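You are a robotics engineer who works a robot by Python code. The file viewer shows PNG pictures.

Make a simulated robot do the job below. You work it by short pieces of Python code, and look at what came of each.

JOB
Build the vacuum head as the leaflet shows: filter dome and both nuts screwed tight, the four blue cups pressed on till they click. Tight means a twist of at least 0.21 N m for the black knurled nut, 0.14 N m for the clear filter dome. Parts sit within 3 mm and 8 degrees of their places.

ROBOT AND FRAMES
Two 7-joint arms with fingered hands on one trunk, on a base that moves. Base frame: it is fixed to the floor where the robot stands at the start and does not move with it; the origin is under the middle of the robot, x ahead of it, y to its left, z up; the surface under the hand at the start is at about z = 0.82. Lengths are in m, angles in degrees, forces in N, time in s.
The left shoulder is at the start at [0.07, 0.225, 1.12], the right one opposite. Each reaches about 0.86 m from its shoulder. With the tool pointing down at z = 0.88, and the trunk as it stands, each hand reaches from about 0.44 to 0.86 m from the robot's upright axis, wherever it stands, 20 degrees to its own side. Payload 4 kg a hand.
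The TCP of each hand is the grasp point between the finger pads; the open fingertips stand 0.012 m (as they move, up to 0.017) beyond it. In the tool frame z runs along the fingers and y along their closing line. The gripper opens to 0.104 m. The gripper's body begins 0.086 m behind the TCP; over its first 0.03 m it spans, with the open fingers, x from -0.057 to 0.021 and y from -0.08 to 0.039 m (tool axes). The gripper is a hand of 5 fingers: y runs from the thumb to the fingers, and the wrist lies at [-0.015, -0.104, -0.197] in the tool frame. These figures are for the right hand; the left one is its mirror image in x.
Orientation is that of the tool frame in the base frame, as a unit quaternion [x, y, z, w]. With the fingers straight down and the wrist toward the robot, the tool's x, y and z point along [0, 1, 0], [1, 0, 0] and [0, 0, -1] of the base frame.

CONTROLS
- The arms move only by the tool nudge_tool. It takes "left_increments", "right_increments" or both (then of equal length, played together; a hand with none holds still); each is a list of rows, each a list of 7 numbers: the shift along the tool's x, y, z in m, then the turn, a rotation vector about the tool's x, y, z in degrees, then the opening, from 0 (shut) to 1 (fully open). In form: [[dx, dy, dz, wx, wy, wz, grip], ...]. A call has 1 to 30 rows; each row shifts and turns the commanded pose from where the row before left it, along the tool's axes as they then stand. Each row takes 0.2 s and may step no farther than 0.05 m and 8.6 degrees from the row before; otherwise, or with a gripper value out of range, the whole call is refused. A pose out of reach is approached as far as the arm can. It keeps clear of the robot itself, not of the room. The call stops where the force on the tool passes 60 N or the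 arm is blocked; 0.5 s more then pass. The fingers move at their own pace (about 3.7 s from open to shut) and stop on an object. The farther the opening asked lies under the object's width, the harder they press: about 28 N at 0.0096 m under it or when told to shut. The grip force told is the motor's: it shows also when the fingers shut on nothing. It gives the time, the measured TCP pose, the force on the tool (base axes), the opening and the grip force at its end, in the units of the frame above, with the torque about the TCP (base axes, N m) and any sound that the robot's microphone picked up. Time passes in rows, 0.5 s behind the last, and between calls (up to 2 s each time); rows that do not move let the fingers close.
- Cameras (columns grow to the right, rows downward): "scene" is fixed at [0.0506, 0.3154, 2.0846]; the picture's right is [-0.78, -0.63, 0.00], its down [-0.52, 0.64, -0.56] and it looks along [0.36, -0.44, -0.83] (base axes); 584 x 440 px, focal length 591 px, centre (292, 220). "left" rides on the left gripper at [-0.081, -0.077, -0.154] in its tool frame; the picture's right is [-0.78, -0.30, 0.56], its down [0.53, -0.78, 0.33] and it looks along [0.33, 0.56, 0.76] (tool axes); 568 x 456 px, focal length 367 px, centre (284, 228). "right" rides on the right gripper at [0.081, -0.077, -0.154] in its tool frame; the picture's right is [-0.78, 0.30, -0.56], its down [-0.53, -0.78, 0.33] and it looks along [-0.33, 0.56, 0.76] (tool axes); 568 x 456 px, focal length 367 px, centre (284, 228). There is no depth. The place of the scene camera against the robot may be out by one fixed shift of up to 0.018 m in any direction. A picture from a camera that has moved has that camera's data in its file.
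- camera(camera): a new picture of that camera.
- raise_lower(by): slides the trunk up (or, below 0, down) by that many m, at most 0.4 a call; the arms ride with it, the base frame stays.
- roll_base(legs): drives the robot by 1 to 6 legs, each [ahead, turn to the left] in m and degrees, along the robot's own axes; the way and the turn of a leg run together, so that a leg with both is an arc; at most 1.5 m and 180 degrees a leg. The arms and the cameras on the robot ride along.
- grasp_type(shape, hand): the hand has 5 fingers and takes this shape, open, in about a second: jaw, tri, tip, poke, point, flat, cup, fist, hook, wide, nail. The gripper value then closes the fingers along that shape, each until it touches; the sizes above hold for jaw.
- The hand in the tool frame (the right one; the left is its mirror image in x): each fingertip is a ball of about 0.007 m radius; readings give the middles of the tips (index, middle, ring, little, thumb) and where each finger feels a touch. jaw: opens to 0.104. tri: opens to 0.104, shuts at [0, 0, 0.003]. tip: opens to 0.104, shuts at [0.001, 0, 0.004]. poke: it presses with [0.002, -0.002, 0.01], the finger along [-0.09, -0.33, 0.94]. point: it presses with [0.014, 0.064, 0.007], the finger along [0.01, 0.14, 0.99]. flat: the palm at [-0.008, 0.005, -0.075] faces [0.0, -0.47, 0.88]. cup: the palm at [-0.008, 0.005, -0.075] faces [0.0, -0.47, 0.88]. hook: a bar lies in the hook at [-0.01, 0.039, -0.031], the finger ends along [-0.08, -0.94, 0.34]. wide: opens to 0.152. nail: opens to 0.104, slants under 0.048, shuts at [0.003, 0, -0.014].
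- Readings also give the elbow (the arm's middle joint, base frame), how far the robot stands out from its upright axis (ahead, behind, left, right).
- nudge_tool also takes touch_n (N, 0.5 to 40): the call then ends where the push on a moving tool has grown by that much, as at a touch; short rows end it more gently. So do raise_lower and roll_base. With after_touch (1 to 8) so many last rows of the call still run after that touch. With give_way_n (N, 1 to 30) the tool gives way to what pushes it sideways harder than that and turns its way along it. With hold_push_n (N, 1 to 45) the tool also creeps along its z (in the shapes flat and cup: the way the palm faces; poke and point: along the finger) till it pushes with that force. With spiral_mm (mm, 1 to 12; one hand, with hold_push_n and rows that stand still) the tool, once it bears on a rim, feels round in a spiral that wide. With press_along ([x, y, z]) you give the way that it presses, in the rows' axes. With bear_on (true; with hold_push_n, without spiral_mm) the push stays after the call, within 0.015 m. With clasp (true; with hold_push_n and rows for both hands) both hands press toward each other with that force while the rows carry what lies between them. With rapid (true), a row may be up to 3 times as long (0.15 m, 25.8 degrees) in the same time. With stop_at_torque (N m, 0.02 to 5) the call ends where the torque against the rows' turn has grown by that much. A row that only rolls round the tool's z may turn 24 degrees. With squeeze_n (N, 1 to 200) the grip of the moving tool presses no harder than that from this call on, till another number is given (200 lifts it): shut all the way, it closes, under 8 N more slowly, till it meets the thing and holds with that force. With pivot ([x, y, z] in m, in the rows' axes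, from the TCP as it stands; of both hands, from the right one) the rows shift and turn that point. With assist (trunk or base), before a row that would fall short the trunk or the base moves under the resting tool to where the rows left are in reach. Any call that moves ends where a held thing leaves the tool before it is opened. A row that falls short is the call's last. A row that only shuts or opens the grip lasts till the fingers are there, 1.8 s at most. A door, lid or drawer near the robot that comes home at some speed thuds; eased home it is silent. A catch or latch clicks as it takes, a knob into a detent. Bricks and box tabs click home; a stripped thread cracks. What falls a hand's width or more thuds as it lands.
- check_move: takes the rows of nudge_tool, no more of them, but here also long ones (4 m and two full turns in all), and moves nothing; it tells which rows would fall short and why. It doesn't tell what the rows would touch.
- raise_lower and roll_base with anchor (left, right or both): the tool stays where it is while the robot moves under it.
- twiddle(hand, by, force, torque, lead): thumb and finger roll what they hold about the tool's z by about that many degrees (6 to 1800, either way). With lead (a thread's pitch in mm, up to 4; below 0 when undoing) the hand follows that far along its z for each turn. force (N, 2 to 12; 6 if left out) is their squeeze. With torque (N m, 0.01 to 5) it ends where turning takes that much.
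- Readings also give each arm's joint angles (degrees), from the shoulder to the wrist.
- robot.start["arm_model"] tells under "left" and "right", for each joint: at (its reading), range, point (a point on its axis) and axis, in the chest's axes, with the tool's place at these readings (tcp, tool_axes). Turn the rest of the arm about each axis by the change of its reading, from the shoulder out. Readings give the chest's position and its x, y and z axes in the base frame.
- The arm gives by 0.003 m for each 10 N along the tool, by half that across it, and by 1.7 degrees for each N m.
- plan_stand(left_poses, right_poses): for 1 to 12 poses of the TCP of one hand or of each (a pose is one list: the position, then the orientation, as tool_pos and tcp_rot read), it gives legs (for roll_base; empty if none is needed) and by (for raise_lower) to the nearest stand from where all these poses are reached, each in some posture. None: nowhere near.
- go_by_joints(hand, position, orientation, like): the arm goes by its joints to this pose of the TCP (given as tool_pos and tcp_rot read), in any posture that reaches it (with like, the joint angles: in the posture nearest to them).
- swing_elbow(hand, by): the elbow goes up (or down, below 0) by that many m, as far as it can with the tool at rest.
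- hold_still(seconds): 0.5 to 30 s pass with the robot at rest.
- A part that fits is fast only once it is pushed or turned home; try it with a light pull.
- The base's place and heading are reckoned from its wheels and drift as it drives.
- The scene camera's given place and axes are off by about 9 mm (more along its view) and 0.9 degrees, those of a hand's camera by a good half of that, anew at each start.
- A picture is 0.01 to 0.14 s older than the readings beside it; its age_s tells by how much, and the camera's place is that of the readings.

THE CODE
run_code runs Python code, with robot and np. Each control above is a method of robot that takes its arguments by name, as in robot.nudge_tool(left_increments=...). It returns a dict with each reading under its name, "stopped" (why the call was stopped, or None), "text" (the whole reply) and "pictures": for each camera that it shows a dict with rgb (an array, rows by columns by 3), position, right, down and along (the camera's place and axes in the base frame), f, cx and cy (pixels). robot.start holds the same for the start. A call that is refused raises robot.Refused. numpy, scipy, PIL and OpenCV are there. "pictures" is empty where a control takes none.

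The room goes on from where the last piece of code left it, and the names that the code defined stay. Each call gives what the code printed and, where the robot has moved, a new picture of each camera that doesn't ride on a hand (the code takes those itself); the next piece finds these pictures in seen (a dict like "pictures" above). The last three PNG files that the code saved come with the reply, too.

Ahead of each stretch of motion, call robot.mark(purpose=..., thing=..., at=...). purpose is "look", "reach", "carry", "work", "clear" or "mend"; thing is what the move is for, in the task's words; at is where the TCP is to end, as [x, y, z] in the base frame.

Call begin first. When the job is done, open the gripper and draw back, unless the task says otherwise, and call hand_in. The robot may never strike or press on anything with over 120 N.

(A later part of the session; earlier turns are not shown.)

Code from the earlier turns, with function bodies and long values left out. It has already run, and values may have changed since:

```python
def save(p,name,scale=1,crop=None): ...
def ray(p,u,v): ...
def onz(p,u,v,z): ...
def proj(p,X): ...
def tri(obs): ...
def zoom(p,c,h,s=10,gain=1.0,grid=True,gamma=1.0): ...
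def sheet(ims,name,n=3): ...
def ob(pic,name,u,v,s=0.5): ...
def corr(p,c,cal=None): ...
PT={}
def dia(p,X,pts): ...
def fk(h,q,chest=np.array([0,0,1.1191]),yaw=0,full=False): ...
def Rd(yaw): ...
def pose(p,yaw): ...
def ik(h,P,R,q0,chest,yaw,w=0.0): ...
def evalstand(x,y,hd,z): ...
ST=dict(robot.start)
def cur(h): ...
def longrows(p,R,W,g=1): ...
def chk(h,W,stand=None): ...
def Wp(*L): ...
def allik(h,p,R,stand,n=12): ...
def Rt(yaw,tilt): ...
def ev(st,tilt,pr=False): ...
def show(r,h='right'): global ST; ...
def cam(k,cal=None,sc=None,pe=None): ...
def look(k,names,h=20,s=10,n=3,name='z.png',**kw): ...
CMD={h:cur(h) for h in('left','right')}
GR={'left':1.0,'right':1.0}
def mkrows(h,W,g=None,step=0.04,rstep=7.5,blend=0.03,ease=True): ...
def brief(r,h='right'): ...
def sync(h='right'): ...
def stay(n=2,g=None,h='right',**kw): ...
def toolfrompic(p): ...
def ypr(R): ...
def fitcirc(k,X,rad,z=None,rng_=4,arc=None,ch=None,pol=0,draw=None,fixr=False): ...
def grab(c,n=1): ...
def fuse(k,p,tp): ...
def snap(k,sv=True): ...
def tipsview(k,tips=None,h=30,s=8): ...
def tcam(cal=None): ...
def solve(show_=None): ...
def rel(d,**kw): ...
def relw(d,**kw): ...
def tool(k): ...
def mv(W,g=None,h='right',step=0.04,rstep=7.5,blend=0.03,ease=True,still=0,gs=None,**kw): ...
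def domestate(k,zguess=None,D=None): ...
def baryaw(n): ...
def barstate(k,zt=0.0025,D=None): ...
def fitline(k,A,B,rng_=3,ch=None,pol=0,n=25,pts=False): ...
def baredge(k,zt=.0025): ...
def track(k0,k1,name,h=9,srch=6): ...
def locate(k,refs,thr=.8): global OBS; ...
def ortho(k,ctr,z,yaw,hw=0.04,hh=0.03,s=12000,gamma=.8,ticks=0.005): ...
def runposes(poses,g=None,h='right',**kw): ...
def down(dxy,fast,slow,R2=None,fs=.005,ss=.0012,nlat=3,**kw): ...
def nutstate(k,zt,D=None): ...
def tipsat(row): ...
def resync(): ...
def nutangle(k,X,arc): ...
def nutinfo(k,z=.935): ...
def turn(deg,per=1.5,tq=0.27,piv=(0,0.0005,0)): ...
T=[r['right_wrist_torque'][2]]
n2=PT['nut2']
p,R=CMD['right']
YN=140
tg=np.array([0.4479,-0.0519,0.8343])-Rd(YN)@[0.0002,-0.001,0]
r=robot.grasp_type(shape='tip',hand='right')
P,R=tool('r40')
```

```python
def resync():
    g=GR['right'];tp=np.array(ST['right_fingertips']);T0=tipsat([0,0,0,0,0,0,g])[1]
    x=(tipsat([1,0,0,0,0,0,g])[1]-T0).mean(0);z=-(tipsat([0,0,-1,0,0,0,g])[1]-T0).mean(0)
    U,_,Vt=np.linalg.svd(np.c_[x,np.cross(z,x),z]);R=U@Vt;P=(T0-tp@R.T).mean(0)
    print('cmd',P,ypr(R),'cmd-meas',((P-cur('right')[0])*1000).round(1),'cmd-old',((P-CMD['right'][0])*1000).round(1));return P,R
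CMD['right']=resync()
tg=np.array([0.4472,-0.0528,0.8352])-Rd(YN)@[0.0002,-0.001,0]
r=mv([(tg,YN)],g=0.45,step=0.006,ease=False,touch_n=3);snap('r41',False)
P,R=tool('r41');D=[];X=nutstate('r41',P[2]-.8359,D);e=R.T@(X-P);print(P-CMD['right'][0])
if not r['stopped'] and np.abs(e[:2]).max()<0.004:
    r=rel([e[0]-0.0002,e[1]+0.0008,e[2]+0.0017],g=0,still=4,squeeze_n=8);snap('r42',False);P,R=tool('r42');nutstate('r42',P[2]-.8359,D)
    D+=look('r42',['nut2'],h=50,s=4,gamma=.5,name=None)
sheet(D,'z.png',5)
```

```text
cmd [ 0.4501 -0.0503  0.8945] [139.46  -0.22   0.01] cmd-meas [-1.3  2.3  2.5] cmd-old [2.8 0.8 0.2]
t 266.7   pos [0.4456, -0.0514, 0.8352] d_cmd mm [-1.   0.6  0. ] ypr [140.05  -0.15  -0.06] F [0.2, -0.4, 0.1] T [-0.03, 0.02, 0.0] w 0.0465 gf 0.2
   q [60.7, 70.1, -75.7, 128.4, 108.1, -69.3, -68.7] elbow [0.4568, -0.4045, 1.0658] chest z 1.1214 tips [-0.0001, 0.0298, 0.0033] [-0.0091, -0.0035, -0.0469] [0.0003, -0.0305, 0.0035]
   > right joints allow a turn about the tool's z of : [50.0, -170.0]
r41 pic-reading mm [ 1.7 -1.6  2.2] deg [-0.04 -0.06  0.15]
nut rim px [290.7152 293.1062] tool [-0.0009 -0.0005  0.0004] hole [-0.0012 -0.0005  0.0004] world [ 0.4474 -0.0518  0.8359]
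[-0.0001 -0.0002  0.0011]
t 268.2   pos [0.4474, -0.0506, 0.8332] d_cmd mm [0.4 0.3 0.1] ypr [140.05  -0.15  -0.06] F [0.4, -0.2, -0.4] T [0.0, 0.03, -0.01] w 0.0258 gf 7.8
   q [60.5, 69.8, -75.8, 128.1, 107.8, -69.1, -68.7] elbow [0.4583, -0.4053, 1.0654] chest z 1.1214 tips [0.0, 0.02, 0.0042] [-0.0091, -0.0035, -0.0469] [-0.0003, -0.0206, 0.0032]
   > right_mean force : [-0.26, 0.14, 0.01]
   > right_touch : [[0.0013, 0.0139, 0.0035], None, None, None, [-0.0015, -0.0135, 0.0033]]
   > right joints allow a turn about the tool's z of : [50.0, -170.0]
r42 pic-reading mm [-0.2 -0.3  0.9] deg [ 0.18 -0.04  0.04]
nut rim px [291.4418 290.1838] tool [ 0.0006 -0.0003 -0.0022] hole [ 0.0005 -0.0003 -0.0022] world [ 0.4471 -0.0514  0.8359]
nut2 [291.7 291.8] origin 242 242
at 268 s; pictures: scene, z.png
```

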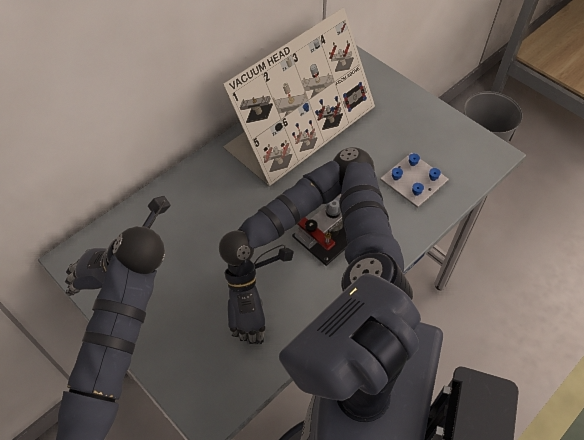

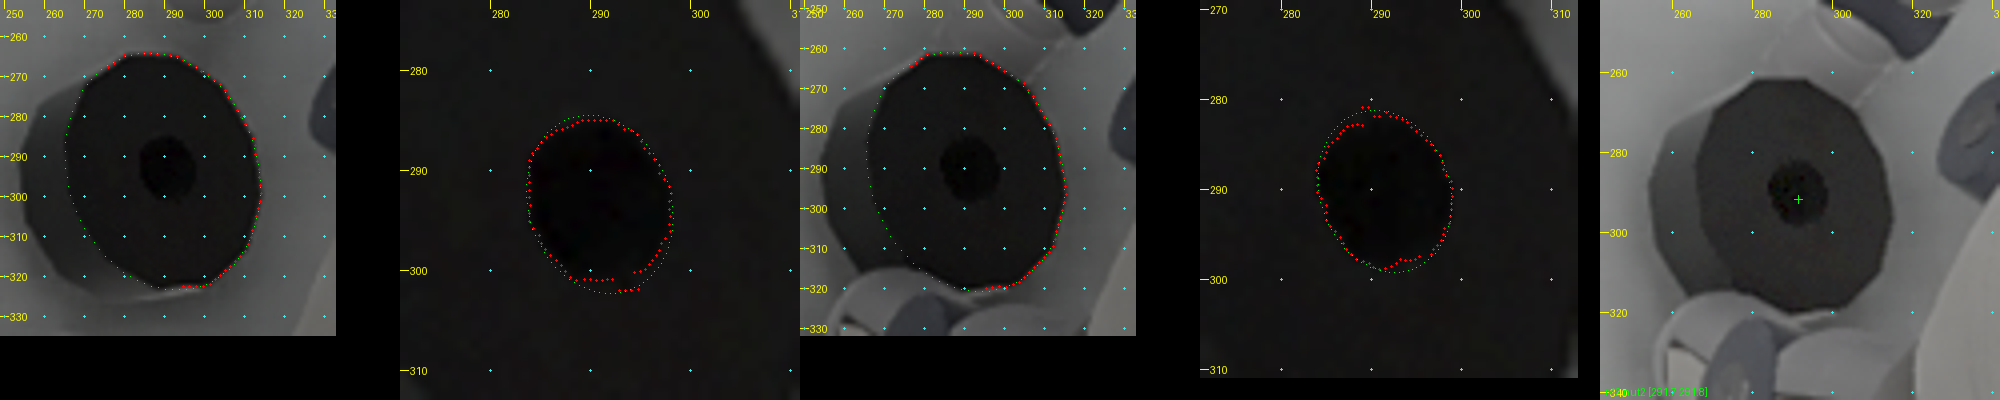

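```python
s=PT['studR'];p,R=CMD['right'];YS=105
robot.mark(purpose='carry',thing='black knurled nut',at=[s[0],s[1],0.937])
tg=np.array([s[0],s[1],0.974])-Rd(YS)@[0.0003,-0.0002,0]
r=mv([(p+[0,-0.005,0.06],YN),([0.46,-0.19,1.0],128),(tg+[0,0.005,0.024],YS),(tg,YS)],step=0.035,blend=0.018,still=1);snap('r43')
locate('r43',[('r19',['scrL','scrR','cNR','cFR'])])
D=[];hh=nutstate('r43',-0.002,D);print('offset',(PT['studR']-hh)*1000)
sheet(D[:1]+look('r43',['studR','hRn','hLn','hRf','cNR'],h=25,s=8,gamma=.6,name=None),'z.png')
```

```text
t 272.0   pos [0.4692, -0.4534, 0.9751] d_cmd mm [-1.6 -3.9  1.1] ypr [105.17   0.02   0.11] F [-1.1, 0.3, 0.9] T [-0.02, 0.01, -0.03] w 0.0239 gf 8.0
   q [76.4, 121.6, -77.0, 92.5, 132.3, -103.8, -107.2] elbow [0.2045, -0.4936, 1.1633] chest z 1.1235 tips [0.0001, 0.0188, 0.0048] [-0.0083, -0.0022, -0.0586] [-0.0002, -0.0198, 0.0032]
   > right_touch : [[0.0004, 0.0136, 0.0043], None, None, None, [-0.0012, -0.0135, 0.0026]]
   > right joints allow a turn about the tool's z of : [260.0, -80.0]
r43 pic-reading mm [-0.9  0.5 -0.1] deg [ 0.27 -0.05  0.05]
scrL [-0.5   0.25] 0.99; scrR [-0.5  0.5] 0.98; cNR [-0.25  0.5 ] 0.66; cFR [2.75 4.5 ] 0.35; 
 r43 tool [ 0.4688 -0.4528  0.9752] [105.15  -0.02   0.09] cost 0.3 d_cmd [-2.  -3.3  1.2]
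nut rim px [291.8923 290.0744] tool [ 0.0003 -0.     -0.002 ] hole [ 0.0002  0.0001 -0.002 ] world [ 0.4685 -0.4529  0.9772]
offset [  2.081    3.1136 -39.9804]
studR [256.8 303.3] origin 232 278
hRn [208.7 223.6] origin 184 199
hLn [338.3 128.8] origin 313 104
hRf [324.7 369.4] origin 300 344
cNR [174.5 313.6] origin 149 289
at 272 s; pictures: scene, r.png, z.png
```

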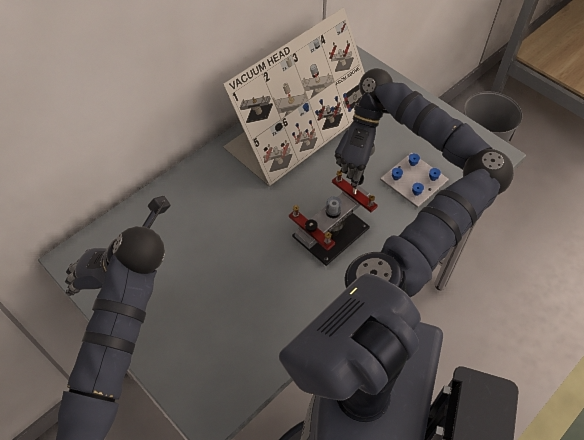

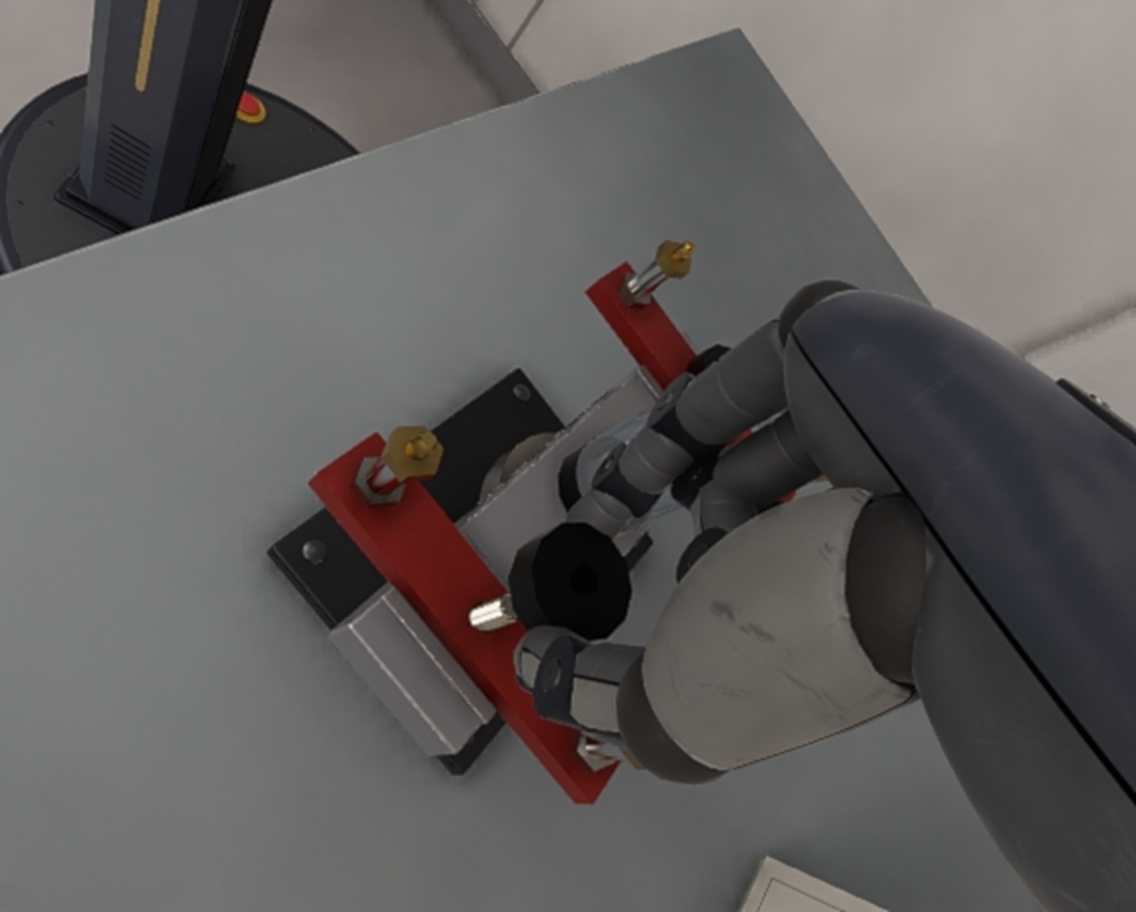

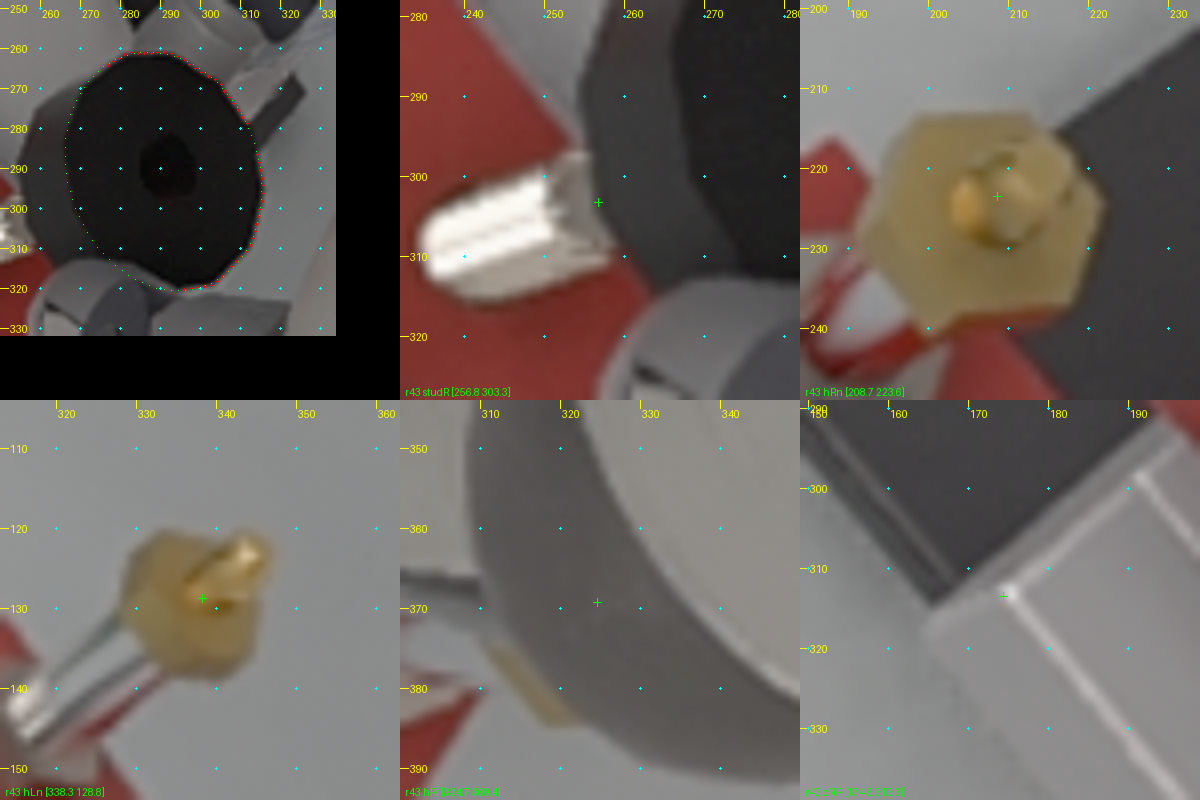

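```python
for o in [('studR',256.8,303.2,1),('hRn',208.6,225.6),('cNR',174.3,313.4),('hLn',338.4,128.2)]: ob('r43',*o)
CMD['right']=resync();P,R=tool('r43');lag=P-CMD['right'][0];print('lag',lag)
dd=(PT['studR']-hh)[:2]+0.5*lag[:2]
r=down(dd,.016,.004,fs=.004,ss=.0014);snap('r44',False)
locate('r44',[('r43',['scrL','scrR','cNR','hLn'])])
hh=nutstate('r44',-0.002);print('offset',(PT['studR']-hh)*1000)
```

```text
cmd [ 0.4698 -0.4495  0.9742] [104.95   0.08   0.01] cmd-meas [ 0.6  3.9 -0.9] cmd-old [-1.  -0.1  0.2]
lag [-0.001  -0.0032  0.0011]
t 273.9   pos [0.472, -0.4495, 0.9523] d_cmd mm [ 0.6 -1.4 -1.9] ypr [105.17   0.02   0.11] F [1.1, 0.9, 0.2] T [0.01, -0.01, -0.05] w 0.0239 gf 8.0
   q [76.7, 121.1, -80.5, 93.3, 131.5, -100.5, -108.5] elbow [0.2025, -0.4951, 1.1607] chest z 1.1235 tips [0.0001, 0.0188, 0.0048] [-0.0083, -0.0022, -0.0586] [-0.0002, -0.0198, 0.0032]
   > right_touch : [[0.0001, 0.0141, 0.0045], None, None, None, [-0.0013, -0.0135, 0.0037]]
   > right joints allow a turn about the tool's z of : [250.0, -80.0]
r44 pic-reading mm [-0.7  1.1  1.7] deg [0.2  0.01 0.09]
scrL [-0.5  -0.25] 0.99; scrR [-0.5  -0.75] 0.98; cNR [-1.  -1.5] 0.98; hLn [ 0.   -1.75] 0.84; 
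 r44 tool [ 0.4724 -0.449   0.9527] [105.14   0.     0.06] cost 3.6 d_cmd [ 1.1 -0.9 -1.5]
nut rim px [291.9575 290.0938] tool [ 0.0003  0.     -0.002 ] hole [ 0.0002  0.0001 -0.002 ] world [ 0.4722 -0.4491  0.9547]
offset [ -1.6175  -0.7079 -17.4378]
at 274 s; pictures: scene
```

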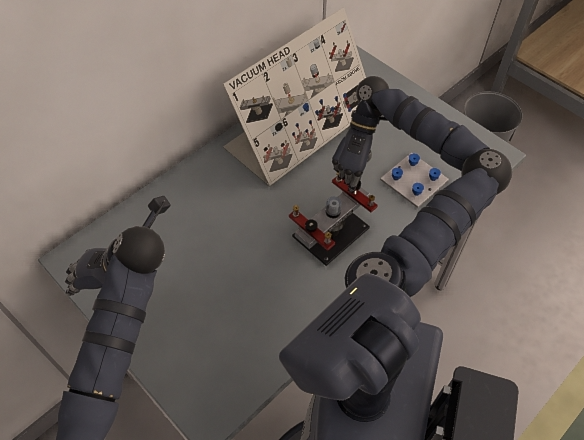

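```python
r=down([-0.0012,-0.0008],.0008,.021,fs=.0004,ss=.001,nlat=1,touch_n=3);snap('r45',False)
locate('r45',[('r43',['scrL','scrR','cNR','hLn'])])
D=[];hh=nutstate('r45',-0.002,D);print('offset',(PT['studR']-hh)*1000)
sheet(D[:1]+look('r45',['studR'],h=50,s=6,gamma=.5,name=None),'z.png',3)
```

```text
t 278.8 STOP stopped in row 22 (right hand): the force on the tool changed by as much as was asked; the commanded pose now lies on the row's line, as far along as the tool got pos [0.4703, -0.4494, 0.937] d_cmd mm [ 0.1 -0.5  0. ] ypr [105.17  -0.1    0.13] F [-0.1, -0.1, 2.2] T [0.04, 0.01, -0.03] w 0.0247 gf 8.1
   q [76.9, 121.0, -83.5, 93.4, 130.9, -98.3, -110.3] elbow [0.2082, -0.4949, 1.162] chest z 1.1234 tips [0.0001, 0.0188, 0.0048] [-0.0083, -0.0022, -0.0586] [0.0013, -0.0191, 0.0024]
   > right_touch : [[0.0009, 0.0137, 0.0034], None, None, None, [0.0001, -0.0136, 0.003]]
   > right joints allow a turn about the tool's z of : [90.0, -80.0]
   > stopped in row 22 (right hand) : the force on the tool changed by as much as was asked; the commanded pose now lies on the row's line, as far along as the tool got
r45 pic-reading mm [ 1.8 -0.1  1.1] deg [ 0.28 -0.1   0.12]
scrL [ 0.75 -0.25] 0.99; scrR [ 1.  -0.5] 0.98; cNR [ 0.75 -1.5 ] 0.98; hLn [ 2.25 -2.5 ] 0.79; 
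 r45 tool [ 0.4712 -0.4501  0.9375] [105.18  -0.11   0.03] cost 1.7 d_cmd [ 1.  -1.3  0.5]
nut rim px [292.1507 289.297 ] tool [ 0.0003  0.0004 -0.002 ] hole [ 0.0003  0.0005 -0.002 ] world [ 0.4708 -0.4498  0.9395]
offset [-0.2379  0.0267 -2.1925]
studR [289.3 289.9] origin 239 240
at 279 s; pictures: scene, z.png
```

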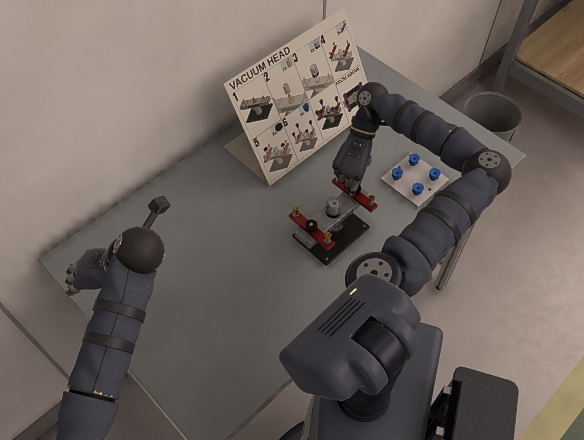

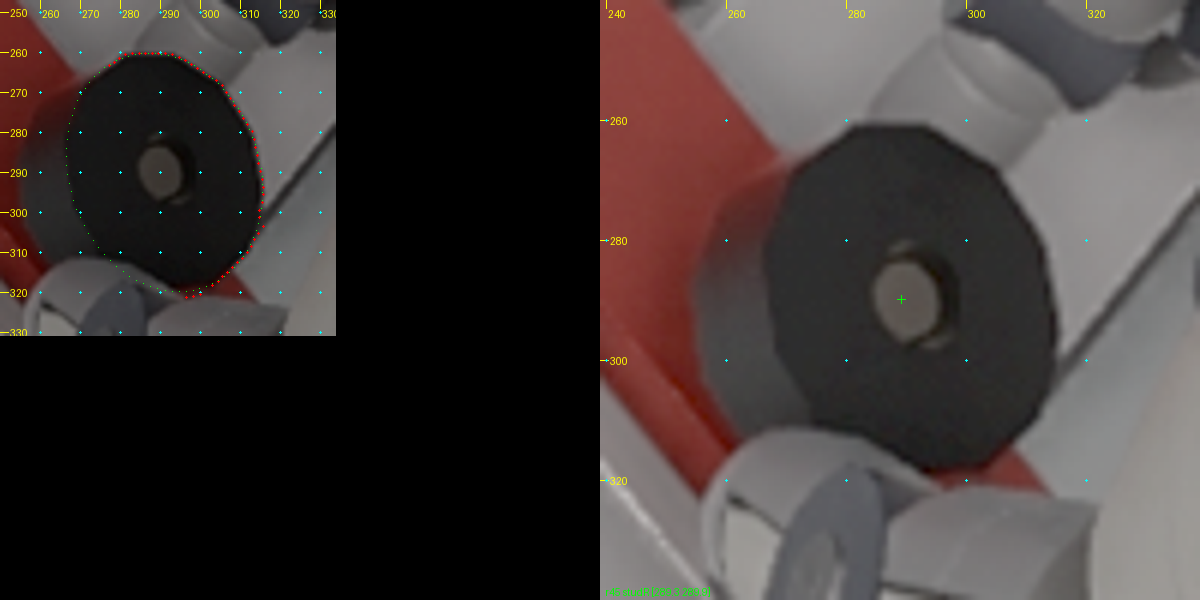

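```python
robot.mark(purpose='work',thing='black knurled nut',at=[0.4706,-0.4498,0.9335])
r=robot.twiddle(hand='right',by=1120,force=7,lead=1.4);brief(r);print(r['text'][-200:]);snap('r46',False)
locate('r46',[('r43',['scrL','scrR','cNR'])])
D=[];hh=nutstate('r46',tool('r46')[0][2]-.935,D);print('offset',(PT['studR']-hh)*1000)
sheet(D[:1]+look('r46',['studR'],h=50,s=6,gamma=.5,name=None),'z.png',3)
```

```text
t 375.9 STOP it turns too hard, or the strokes slip, at about 0.41 N m pos [0.4713, -0.452, 0.9322] d_cmd mm [ 1.1 -3.1 -4.8] ypr [98.15  0.65 -0.51] F [0.0, 0.6, -0.2] T [-0.01, 0.0, 0.02] w 0.0368 gf 0.0
   q [59.2, 123.8, -79.5, 94.0, 140.5, -87.3, -112.9] elbow [0.2136, -0.4806, 1.2101] chest z 1.1239 tips [-0.0001, 0.0249, 0.0027] [-0.0087, -0.0042, -0.0485] [-0.0002, -0.0257, 0.0034]
   > right_mean force : [-0.37, -0.18, 0.11]
   > fingers rolled : 1085.0
   > strokes : 29
1.1239]
chest axes: [[0.9312, 0.3646, -0.0001], [-0.3646, 0.9312, 0.0003], [0.0002, -0.0002, 1.0]]
fingers rolled: 1085.0
strokes: 29
stopped: it turns too hard, or the strokes slip, at about 0.41 N m
r46 pic-reading mm [1.1 0.1 0.6] deg [ 0.22 -0.06  0.1 ]
scrL [0.25 0.5 ] 0.99; scrR [0.   0.25] 0.98; cNR [-0.75 -0.5 ] 0.88; 
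 r46 tool [ 0.472  -0.452   0.9328] [98.19  0.66 -0.55] cost 2.2 d_cmd [ 1.8 -3.1 -4.2]
nut rim px [293.8834 285.2032] tool [ 0.0002  0.0027 -0.0023] hole [ 0.0003  0.0026 -0.0023] world [ 0.4714 -0.4493  0.935 ]
offset [-0.7885 -0.4663  2.2431]
studR [295. 284.] origin 245 234
at 376 s; pictures: scene, z.png
```

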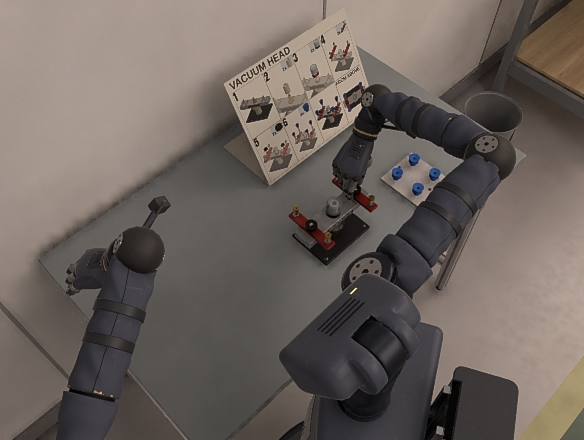

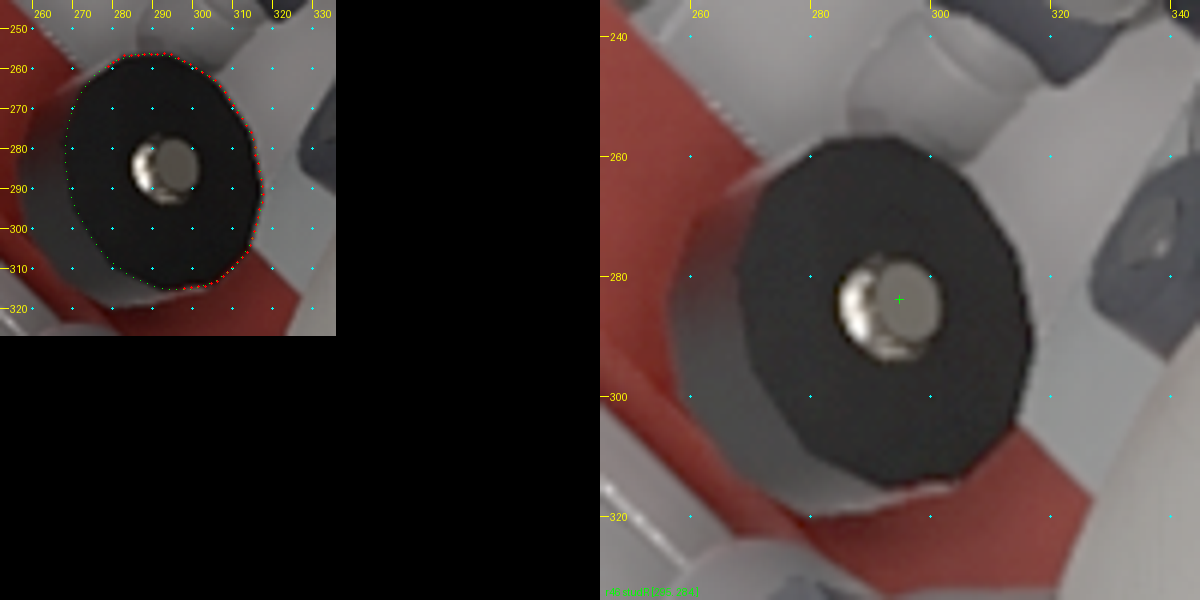

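```python
GR['right']=0.36;CMD['right']=resync()
s=PT['studR'];p,R=CMD['right'];YT=100
tg=np.array([s[0],s[1],0.9335])-Rd(YT)@[0.0,0.0003,0]
robot.mark(purpose='work',thing='black knurled nut',at=list(map(float,tg)))
r=mv([(tg+[0,0,0.04],YT)],g=0.45,step=0.02)
r=robot.grasp_type(shape='tri',hand='right');brief(r);GR['right']=1.0
p,R=CMD['right']
zs=np.r_[np.linspace(0,.008,8)[1:],np.linspace(.008,.037,8)[1:],.039,.04]
r=runposes([(p-[0,0,z],R) for z in zs],g=0.42,touch_n=3);snap('r47')
D=[];P,R=tool('r47');hh=nutstate('r47',P[2]-.935,D);print(P-CMD['right'][0]);nutinfo('r47')
```

```text
cmd [ 0.4715 -0.4516  0.9319] [98.24  0.69 -0.34] cmd-meas [ 0.2  0.4 -0.3] cmd-old [ 1.3 -2.8 -5.1]
t 377.2   pos [0.4702, -0.4491, 0.9739] d_cmd mm [-0.4  1.   0.4] ypr [100.21   0.09  -0.24] F [-0.2, 0.5, -0.6] T [0.02, 0.0, 0.02] w 0.0462 gf 0.0
   q [59.0, 125.2, -72.9, 93.7, 141.4, -93.4, -111.0] elbow [0.2044, -0.482, 1.2182] chest z 1.1239 tips [0.0005, 0.0305, 0.0046] [-0.0087, -0.0042, -0.0485] [-0.0005, -0.0303, 0.0028]
   > right joints allow a turn about the tool's z of : [70.0, -80.0]
t 378.1   pos [0.4702, -0.4494, 0.9741] d_cmd mm [-0.4  0.7  0.6] ypr [100.21   0.09  -0.24] F [1.1, 0.6, -0.6] T [0.0, 0.03, 0.0] w 0.0963 gf 0.0
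   q [59.0, 125.2, -72.9, 93.6, 141.4, -93.4, -111.1] elbow [0.2044, -0.482, 1.2182] chest z 1.1239 tips [0.0078, 0.0574, 0.0035] [-0.0099, 0.0541, 0.0048] [0.0001, -0.0593, 0.0024]
t 381.6   pos [0.4704, -0.45, 0.935] d_cmd mm [-0.2  0.1  1.5] ypr [99.98  0.09 -0.24] F [-0.7, 0.8, -0.7] T [0.01, -0.03, -0.01] w 0.0433 gf 0.1
   q [60.3, 123.6, -79.4, 94.2, 139.9, -88.6, -113.9] elbow [0.2087, -0.4839, 1.2076] chest z 1.1239 tips [0.0092, 0.0287, 0.0037] [-0.0088, 0.0293, 0.004] [-0.0001, -0.0301, 0.0033]
   > right joints allow a turn about the tool's z of : [80.0, -90.0]
r47 pic-reading mm [ 0.2  0.5 -0.2] deg [ 0.12 -0.03 -0.1 ]
nut rim px [290.2039 290.1408] tool [ 0.0001  0.0005 -0.0001] hole [ 0.0003  0.0004 -0.0001] world [ 0.4703 -0.4493  0.935 ]
[-0.0001  0.0003  0.0014]
nut rim px [290.2039 290.1408] tool [ 0.0001  0.0005 -0.0001] hole [ 0.0003  0.0004 -0.0001] world [ 0.4703 -0.4493  0.935 ]
   corner angle ((np.float64(0.054204102420367835), np.float64(25.25)), np.float64(0.24680591453997935))
at 382 s; pictures: scene, r.png
```

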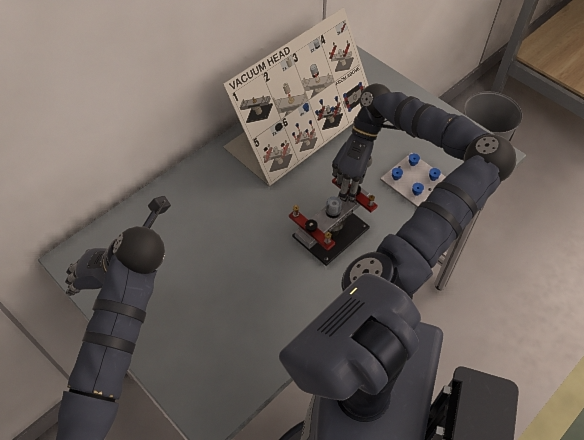

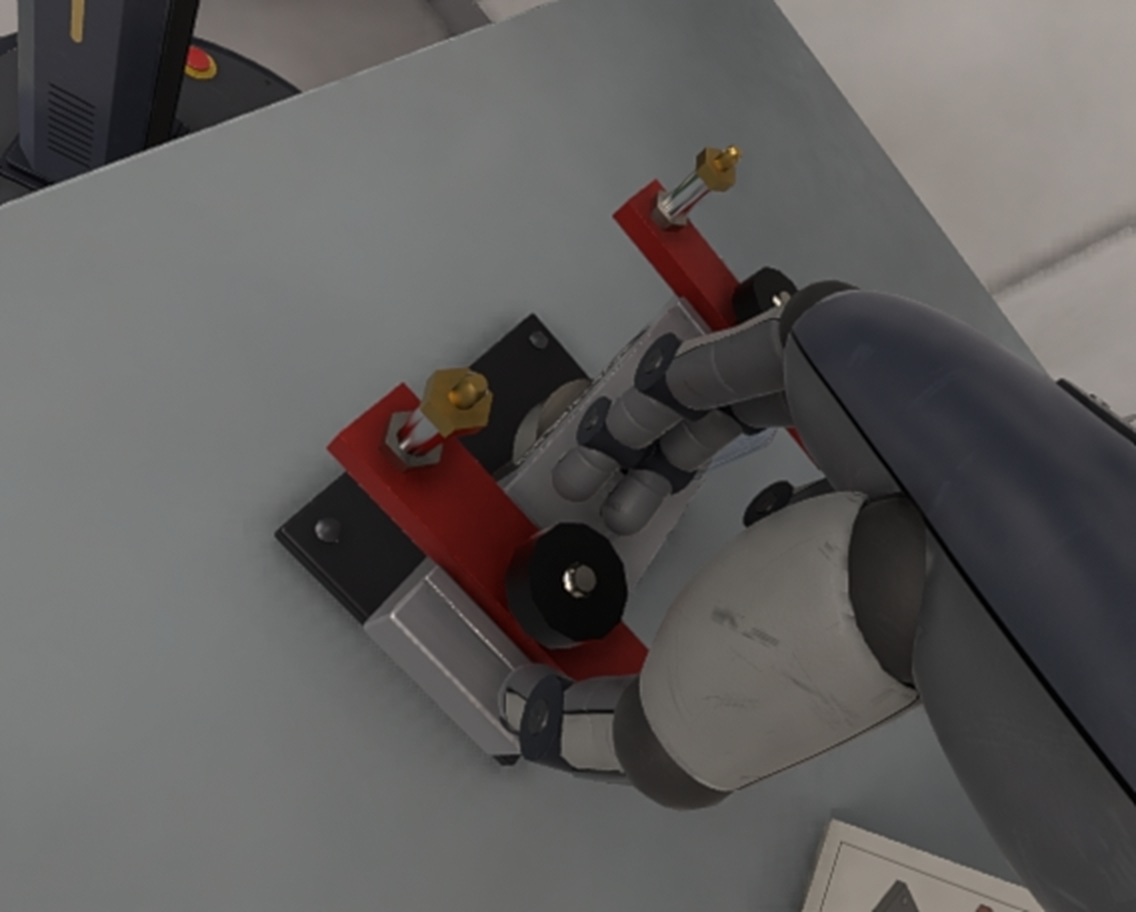

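```python
r=rel([0,0,0.001],g=0,still=4,squeeze_n=24)
r=turn(27,tq=0.29,piv=(-0.0005,0,0));snap('r48',False)
sheet([ortho(k,nutstate(k,tool(k)[0][2]-.935),.935,0,hw=.02,hh=.02,s=10000,gamma=.45) for k in('r47','r48')],'z.png',3)
```

```text
t 383.6   pos [0.4707, -0.4501, 0.9322] d_cmd mm [ 0.1 -0.  -0.3] ypr [100.33   0.21  -0.25] F [-1.8, -2.9, 0.3] T [-0.03, 0.01, 0.04] w 0.019 gf 23.9
   q [60.4, 123.6, -79.5, 94.2, 139.8, -88.5, -114.0] elbow [0.2104, -0.485, 1.2066] chest z 1.123 tips [0.009, 0.0165, 0.0042] [-0.0098, 0.0157, 0.0038] [0.0007, -0.0184, 0.0029]
   > right_mean force : [-0.13, -0.11, 0.06]
   > right_touch : [[0.0081, 0.0132, 0.0046], [-0.0076, 0.0123, 0.0046], None, None, [0.0002, -0.0137, 0.0024]]
   > right joints allow a turn about the tool's z of : [80.0, -90.0]
t 388.0 STOP stopped in row 14 (right hand): the torque grew by the amount asked; the commanded pose is now the measured one pos [0.4682, -0.4501, 0.9329] d_cmd mm [-2.4 -0.   0.4] ypr [82.09  0.45  0.15] F [-2.5, -1.2, 0.0] T [-0.02, 0.01, 0.33] w 0.0181 gf 23.4
   q [60.3, 128.9, -82.6, 97.6, 144.5, -77.9, -103.4] elbow [0.1832, -0.4766, 1.222] chest z 1.1233 tips [0.0091, 0.0145, 0.0034] [-0.0067, 0.0162, 0.0045] [0.0003, -0.0185, 0.0025]
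   > right_touch : [[0.0059, 0.0104, 0.0032], [-0.0069, 0.0129, 0.0038], None, None, [0.0002, -0.014, 0.0029]]
   > right joints allow a turn about the tool's z of : [60.0, -100.0]
   > stopped in row 14 (right hand) : the torque grew by the amount asked; the commanded pose is now the measured one
cmd [ 0.4687 -0.4504  0.9328] [81.44  0.3   0.01] cmd-meas [ 0.5 -0.3 -0.1] cmd-old [-1.9 -0.4  0.3]
r48 pic-reading mm [-0.6  1.3  0.2] deg [ 0.25 -0.09  0.12]
nut rim px [290.2039 290.1408] tool [ 0.0001  0.0005 -0.0001] hole [ 0.0003  0.0004 -0.0001] world [ 0.4703 -0.4493  0.935 ]
nut rim px [296.5187 292.2041] tool [-0.0025  0.0003 -0.002 ] hole [-0.0024  0.0004 -0.002 ] world [ 0.4705 -0.4495  0.935 ]
at 388 s; pictures: scene, z.png
```

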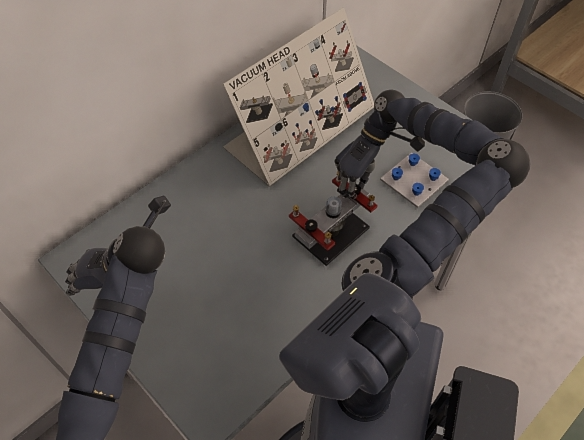

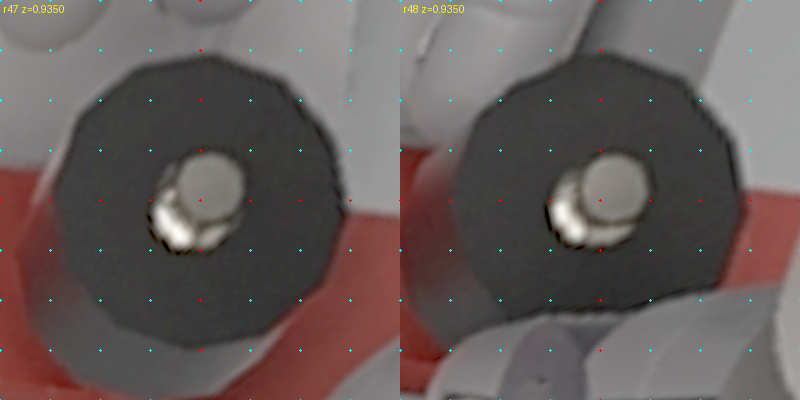

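```python
robot.mark(purpose='clear',thing='black knurled nut',at=[0.47,-0.45,0.98])
r=stay(1,g=0.42);CMD['right']=resync()
s=(PT['studL']+PT['studR'])/2;p,R=CMD['right'];YT=85
tg=np.array([s[0],s[1],0.943])-Rd(YT)@[0.0,0.0,0]
robot.mark(purpose='work',thing='clear filter dome',at=list(map(float,tg)))
r=mv([(p+[0,0,0.05],83),(tg+[0,0,0.04],YT),(tg+[0,0,0.022],YT)],g=0.52,step=0.025,blend=0.01,gs=[.42,.42,.45])
r=down([0,0],.019,.003,touch_n=3);snap('r49')
D=[];P,R=tool('r49');a=fitcirc('r49',[s[0],s[1],.9197],.018,rng_=4,draw=D,arc=(160,260),fixr=True,pol=-1);print(a[1],R.T@(a[1]-P),P-CMD['right'][0]);sheet(D,'z.png')
```

```text
t 390.1   pos [0.468, -0.4506, 0.933] d_cmd mm [-0.7 -0.2  0.2] ypr [81.51  0.45  0.15] F [-0.3, 0.1, 0.7] T [-0.03, 0.0, -0.03] w 0.0432 gf 0.0
   q [60.3, 129.1, -82.8, 97.6, 144.7, -77.6, -103.2] elbow [0.1836, -0.4794, 1.2215] chest z 1.1246 tips [0.0096, 0.0277, 0.0039] [-0.0089, 0.0292, 0.0041] [-0.0001, -0.0296, 0.0035]
   > right_mean force : [-0.63, -0.32, -0.35]
   > right joints allow a turn about the tool's z of : [60.0, -100.0]
cmd [ 0.4684 -0.4502  0.9328] [81.44  0.32  0.02] cmd-meas [ 0.4  0.4 -0.2] cmd-old [-0.4  0.2 -0. ]
t 392.2   pos [0.4803, -0.3735, 0.9647] d_cmd mm [ 0.6  1.8 -0.3] ypr [84.84 -0.35  0.1 ] F [-0.3, -0.1, -0.2] T [-0.02, 0.02, -0.02] w 0.0521 gf 0.1
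   q [62.2, 129.2, -73.9, 110.1, 142.3, -75.7, -90.3] elbow [0.1803, -0.4776, 1.2194] chest z 1.1246 tips [0.0096, 0.0346, 0.004] [-0.0094, 0.0337, 0.0049] [0.0003, -0.0349, 0.0033]
   > right joints allow a turn about the tool's z of : [50.0, -120.0]
t 393.9   pos [0.48, -0.3762, 0.943] d_cmd mm [ 0.3 -0.9 -0. ] ypr [84.84 -0.35  0.21] F [-0.4, -0.2, -0.6] T [-0.03, -0.03, 0.02] w 0.0521 gf 0.0
   q [62.8, 128.3, -77.8, 110.1, 141.1, -73.2, -92.3] elbow [0.1817, -0.4788, 1.2154] chest z 1.1246 tips [0.0096, 0.0346, 0.004] [-0.0094, 0.0337, 0.0049] [0.0003, -0.0349, 0.0033]
   > right joints allow a turn about the tool's z of : [60.0, -120.0]
r49 pic-reading mm [0.1 0.9 1.7] deg [0.22 0.12 0.14]
[ 0.4804 -0.3745  0.9197] [-0.0001  0.0012  0.0241] [ 0.0003 -0.0004  0.0008]
at 394 s; pictures: scene, r.png, z.png
```

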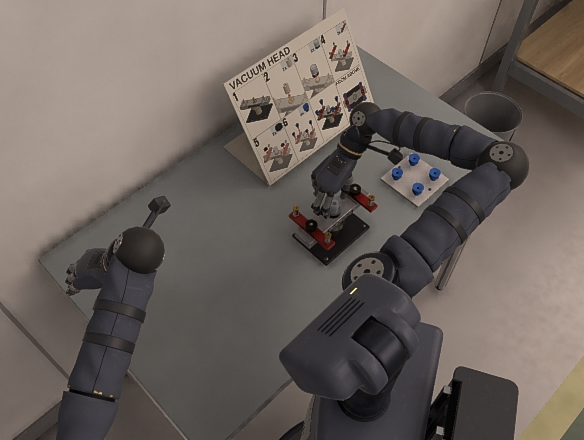

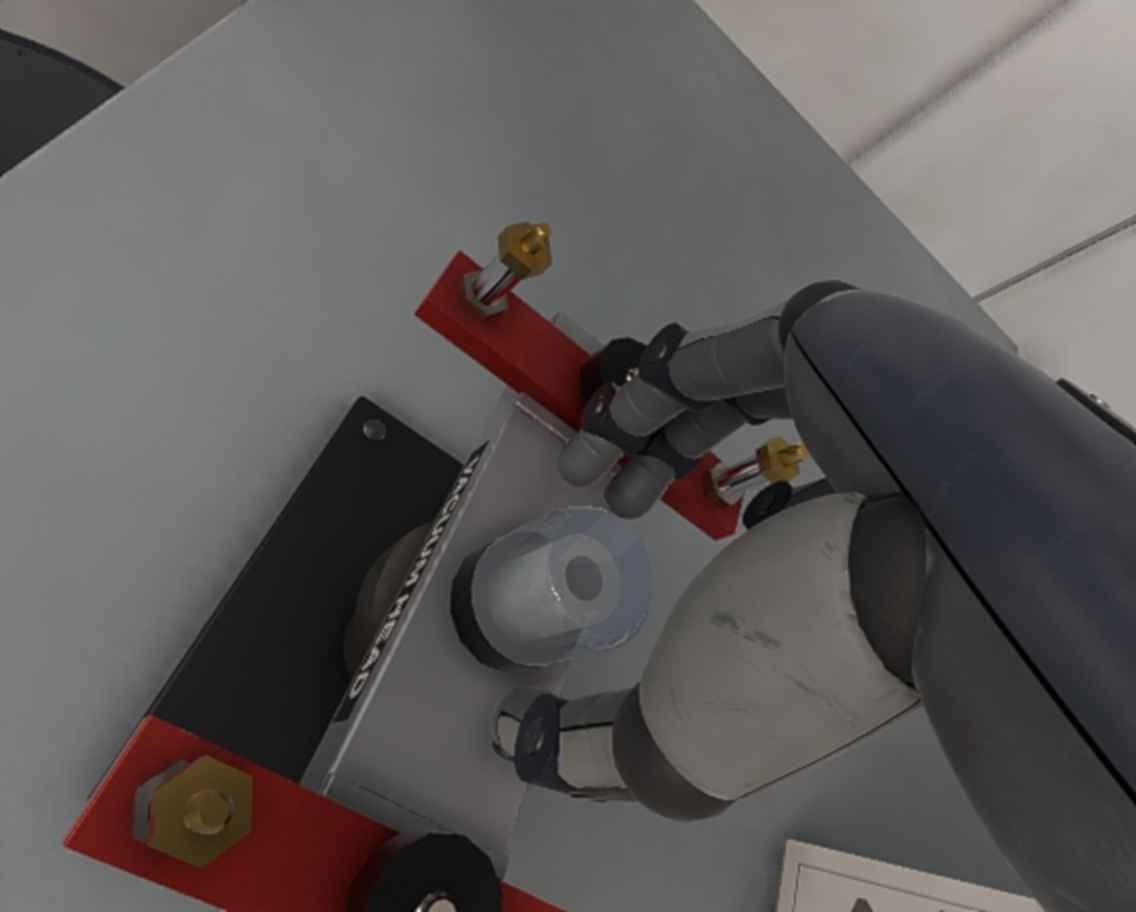

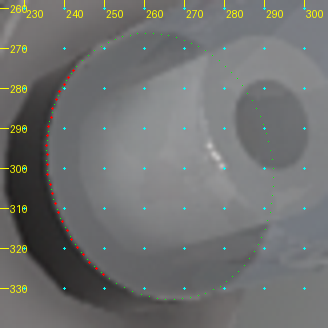

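```python
r=rel([0,0.0008,0],g=0,still=4,squeeze_n=17)
r=turn(20,per=1.25,tq=0.19,piv=(-0.0003,0,0));snap('r50',False)
sheet([ortho(k,s,.9095,0,hw=.025,hh=.025,s=10000,gamma=.45) for k in('r49','r50')],'z.png',3)
locate('r49',[('r26',['scrL'])])
look('r49',['hLn','hLf','hRn'],h=30,s=7,gamma=.7,name='d.png')
```

```text
t 396.4   pos [0.4795, -0.376, 0.9425] d_cmd mm [-0.3 -1.5 -0.5] ypr [84.84 -0.35  0.1 ] F [-1.1, -2.4, 0.5] T [0.01, 0.02, -0.01] w 0.0265 gf 17.4
   q [62.8, 128.3, -77.8, 110.3, 141.0, -73.0, -92.2] elbow [0.1817, -0.4788, 1.2154] chest z 1.1246 tips [0.009, 0.0199, 0.0035] [-0.0088, 0.0205, 0.0041] [-0.0004, -0.0213, 0.0028]
   > right_mean force : [-1.24, -2.39, 0.34]
   > right_touch : [[0.007, 0.0162, 0.0037], [-0.0073, 0.016, 0.0036], None, None, [0.0004, -0.018, 0.0028]]
   > right joints allow a turn about the tool's z of : [60.0, -120.0]
t 399.1 STOP stopped in row 7 (right hand): the torque grew by the amount asked; the commanded pose is now the measured one pos [0.4776, -0.3752, 0.9427] d_cmd mm [-2.2 -0.7 -0.3] ypr [77.26 -0.03  0.23] F [-0.1, -0.5, -0.7] T [0.01, 0.0, 0.22] w 0.0252 gf 16.5
   q [62.8, 130.8, -78.8, 112.3, 141.4, -68.3, -87.3] elbow [0.1707, -0.4754, 1.215] chest z 1.1246 tips [0.0084, 0.0182, 0.0044] [-0.0088, 0.0205, 0.0041] [-0.0013, -0.0214, 0.0024]
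   > right_touch : [[0.0064, 0.016, 0.0042], [-0.0072, 0.016, 0.0034], None, None, [-0.002, -0.0182, 0.0029]]
   > right joints allow a turn about the tool's z of : [50.0, -130.0]
   > stopped in row 7 (right hand) : the torque grew by the amount asked; the commanded pose is now the measured one
cmd [ 0.4788 -0.3749  0.9421] [77.03 -0.01 -0.02] cmd-meas [ 1.2  0.3 -0.6] cmd-old [-1.  -0.3 -0.9]
r50 pic-reading mm [1.1 0.7 0.6] deg [ 0.28 -0.02 -0.07]
scrL [ 0.   -0.25] 0.9; 
 r49 tool [ 0.4801 -0.3759  0.9438] [84.8  -0.32  0.15] cost 0.0 d_cmd [ 1.3 -1.   1.7]
hLn [264.4 123.9] origin 234 94
hLf [392.  229.1] origin 362 199
hRn [102.  403.7] origin 72 374
at 399 s; pictures: scene, z.png, d.png
```

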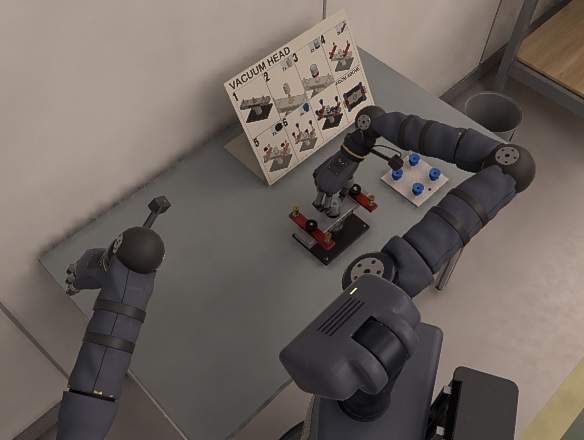

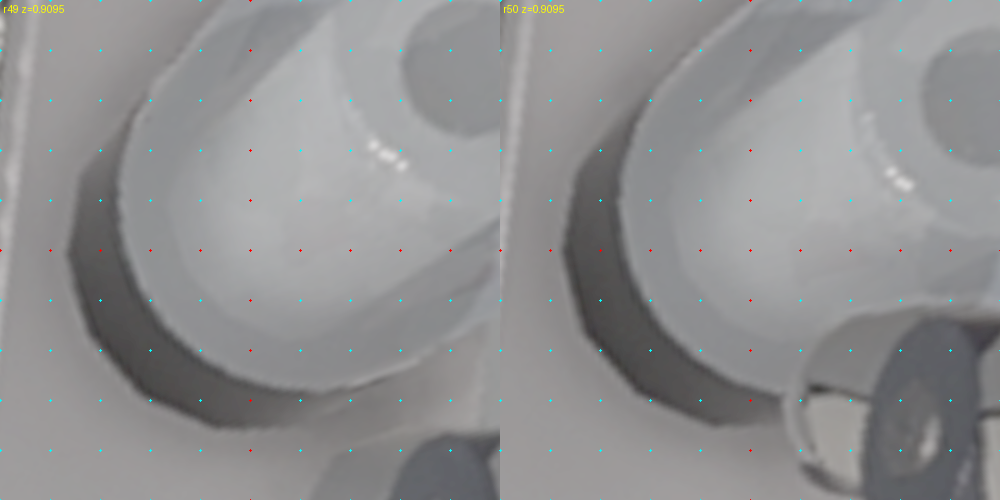

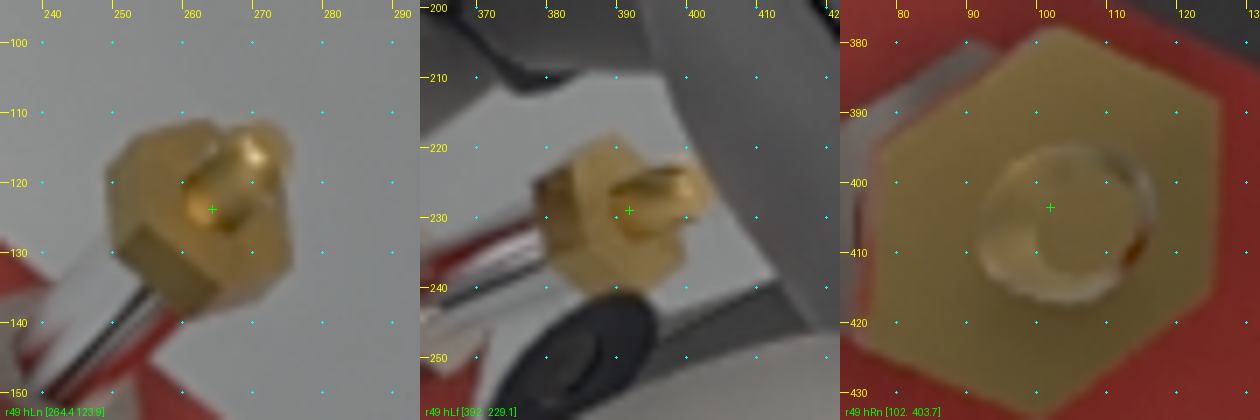

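```python
for o in [('hLn',264.8,123.3),('hLf',391.6,228.7,.8),('hRn',101.6,406),('pRn',107,406.3,.8)]: ob('r49',*o)
robot.mark(purpose='clear',thing='clear filter dome',at=[0.479,-0.375,1.0])
r=stay(1,g=0.48);CMD['right']=resync();p,R=CMD['right']
c=PT['cup_fl'];print(c);YC=15
robot.mark(purpose='reach',thing='blue cup',at=[c[0],c[1],0.855])
r=mv([(p+[0,0,0.06],76),([0.45,-0.56,1.0],25),([c[0],c[1],0.925],YC)],g=0.45,step=0.035,blend=0.018,still=1,gs=[.48,.48,.48]);snap('r51')
look('r51',['cup_fl','cup_nl','cup_fr','cup_nr'],h=40,s=7,gamma=.7,n=2)
```

```text
t 400.7   pos [0.4778, -0.3752, 0.9425] d_cmd mm [-1.  -0.3  0.4] ypr [76.91 -0.11 -0.01] F [-0.4, 0.6, -0.5] T [0.01, -0.02, -0.03] w 0.0498 gf 0.1
   q [62.7, 130.9, -78.9, 112.4, 141.4, -68.0, -87.1] elbow [0.1698, -0.4759, 1.2209] chest z 1.1246 tips [0.0091, 0.0326, 0.0033] [-0.008, 0.0322, 0.0038] [-0.0002, -0.0332, 0.0031]
   > right_mean force : [-0.12, -0.28, 0.11]
   > right joints allow a turn about the tool's z of : [50.0, -130.0]
cmd [ 0.479 -0.375  0.942] [77.02 -0.02 -0.03] cmd-meas [ 1.2  0.2 -0.5] cmd-old [ 0.2 -0.1 -0.1]
[ 0.4437 -0.6144  0.8584]
t 404.0   pos [0.4438, -0.6144, 0.9268] d_cmd mm [ 0.1 -0.   1.8] ypr [15.11  0.09  0.07] F [-0.4, -0.6, -0.1] T [0.03, -0.03, -0.02] w 0.0468 gf 0.1
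   q [78.4, 139.4, -92.6, 84.5, 132.3, -59.2, -61.2] elbow [0.1054, -0.4669, 1.1689] chest z 1.1244 tips [0.0087, 0.0303, 0.0043] [-0.008, 0.0298, 0.0039] [-0.0004, -0.0325, 0.0025]
   > right joints allow a turn about the tool's z of : [100.0, -120.0]
r51 pic-reading mm [-0.2  0.4  0.7] deg [-0.03  0.06  0.17]
cup_fl [228.4 313.8] origin 188 274
cup_nl [137.7 404.7] origin 98 365
cup_fr [295.1 396.4] origin 255 356
cup_nr out [224.2779 501.9851]
at 404 s; pictures: scene, r.png, z.png
```

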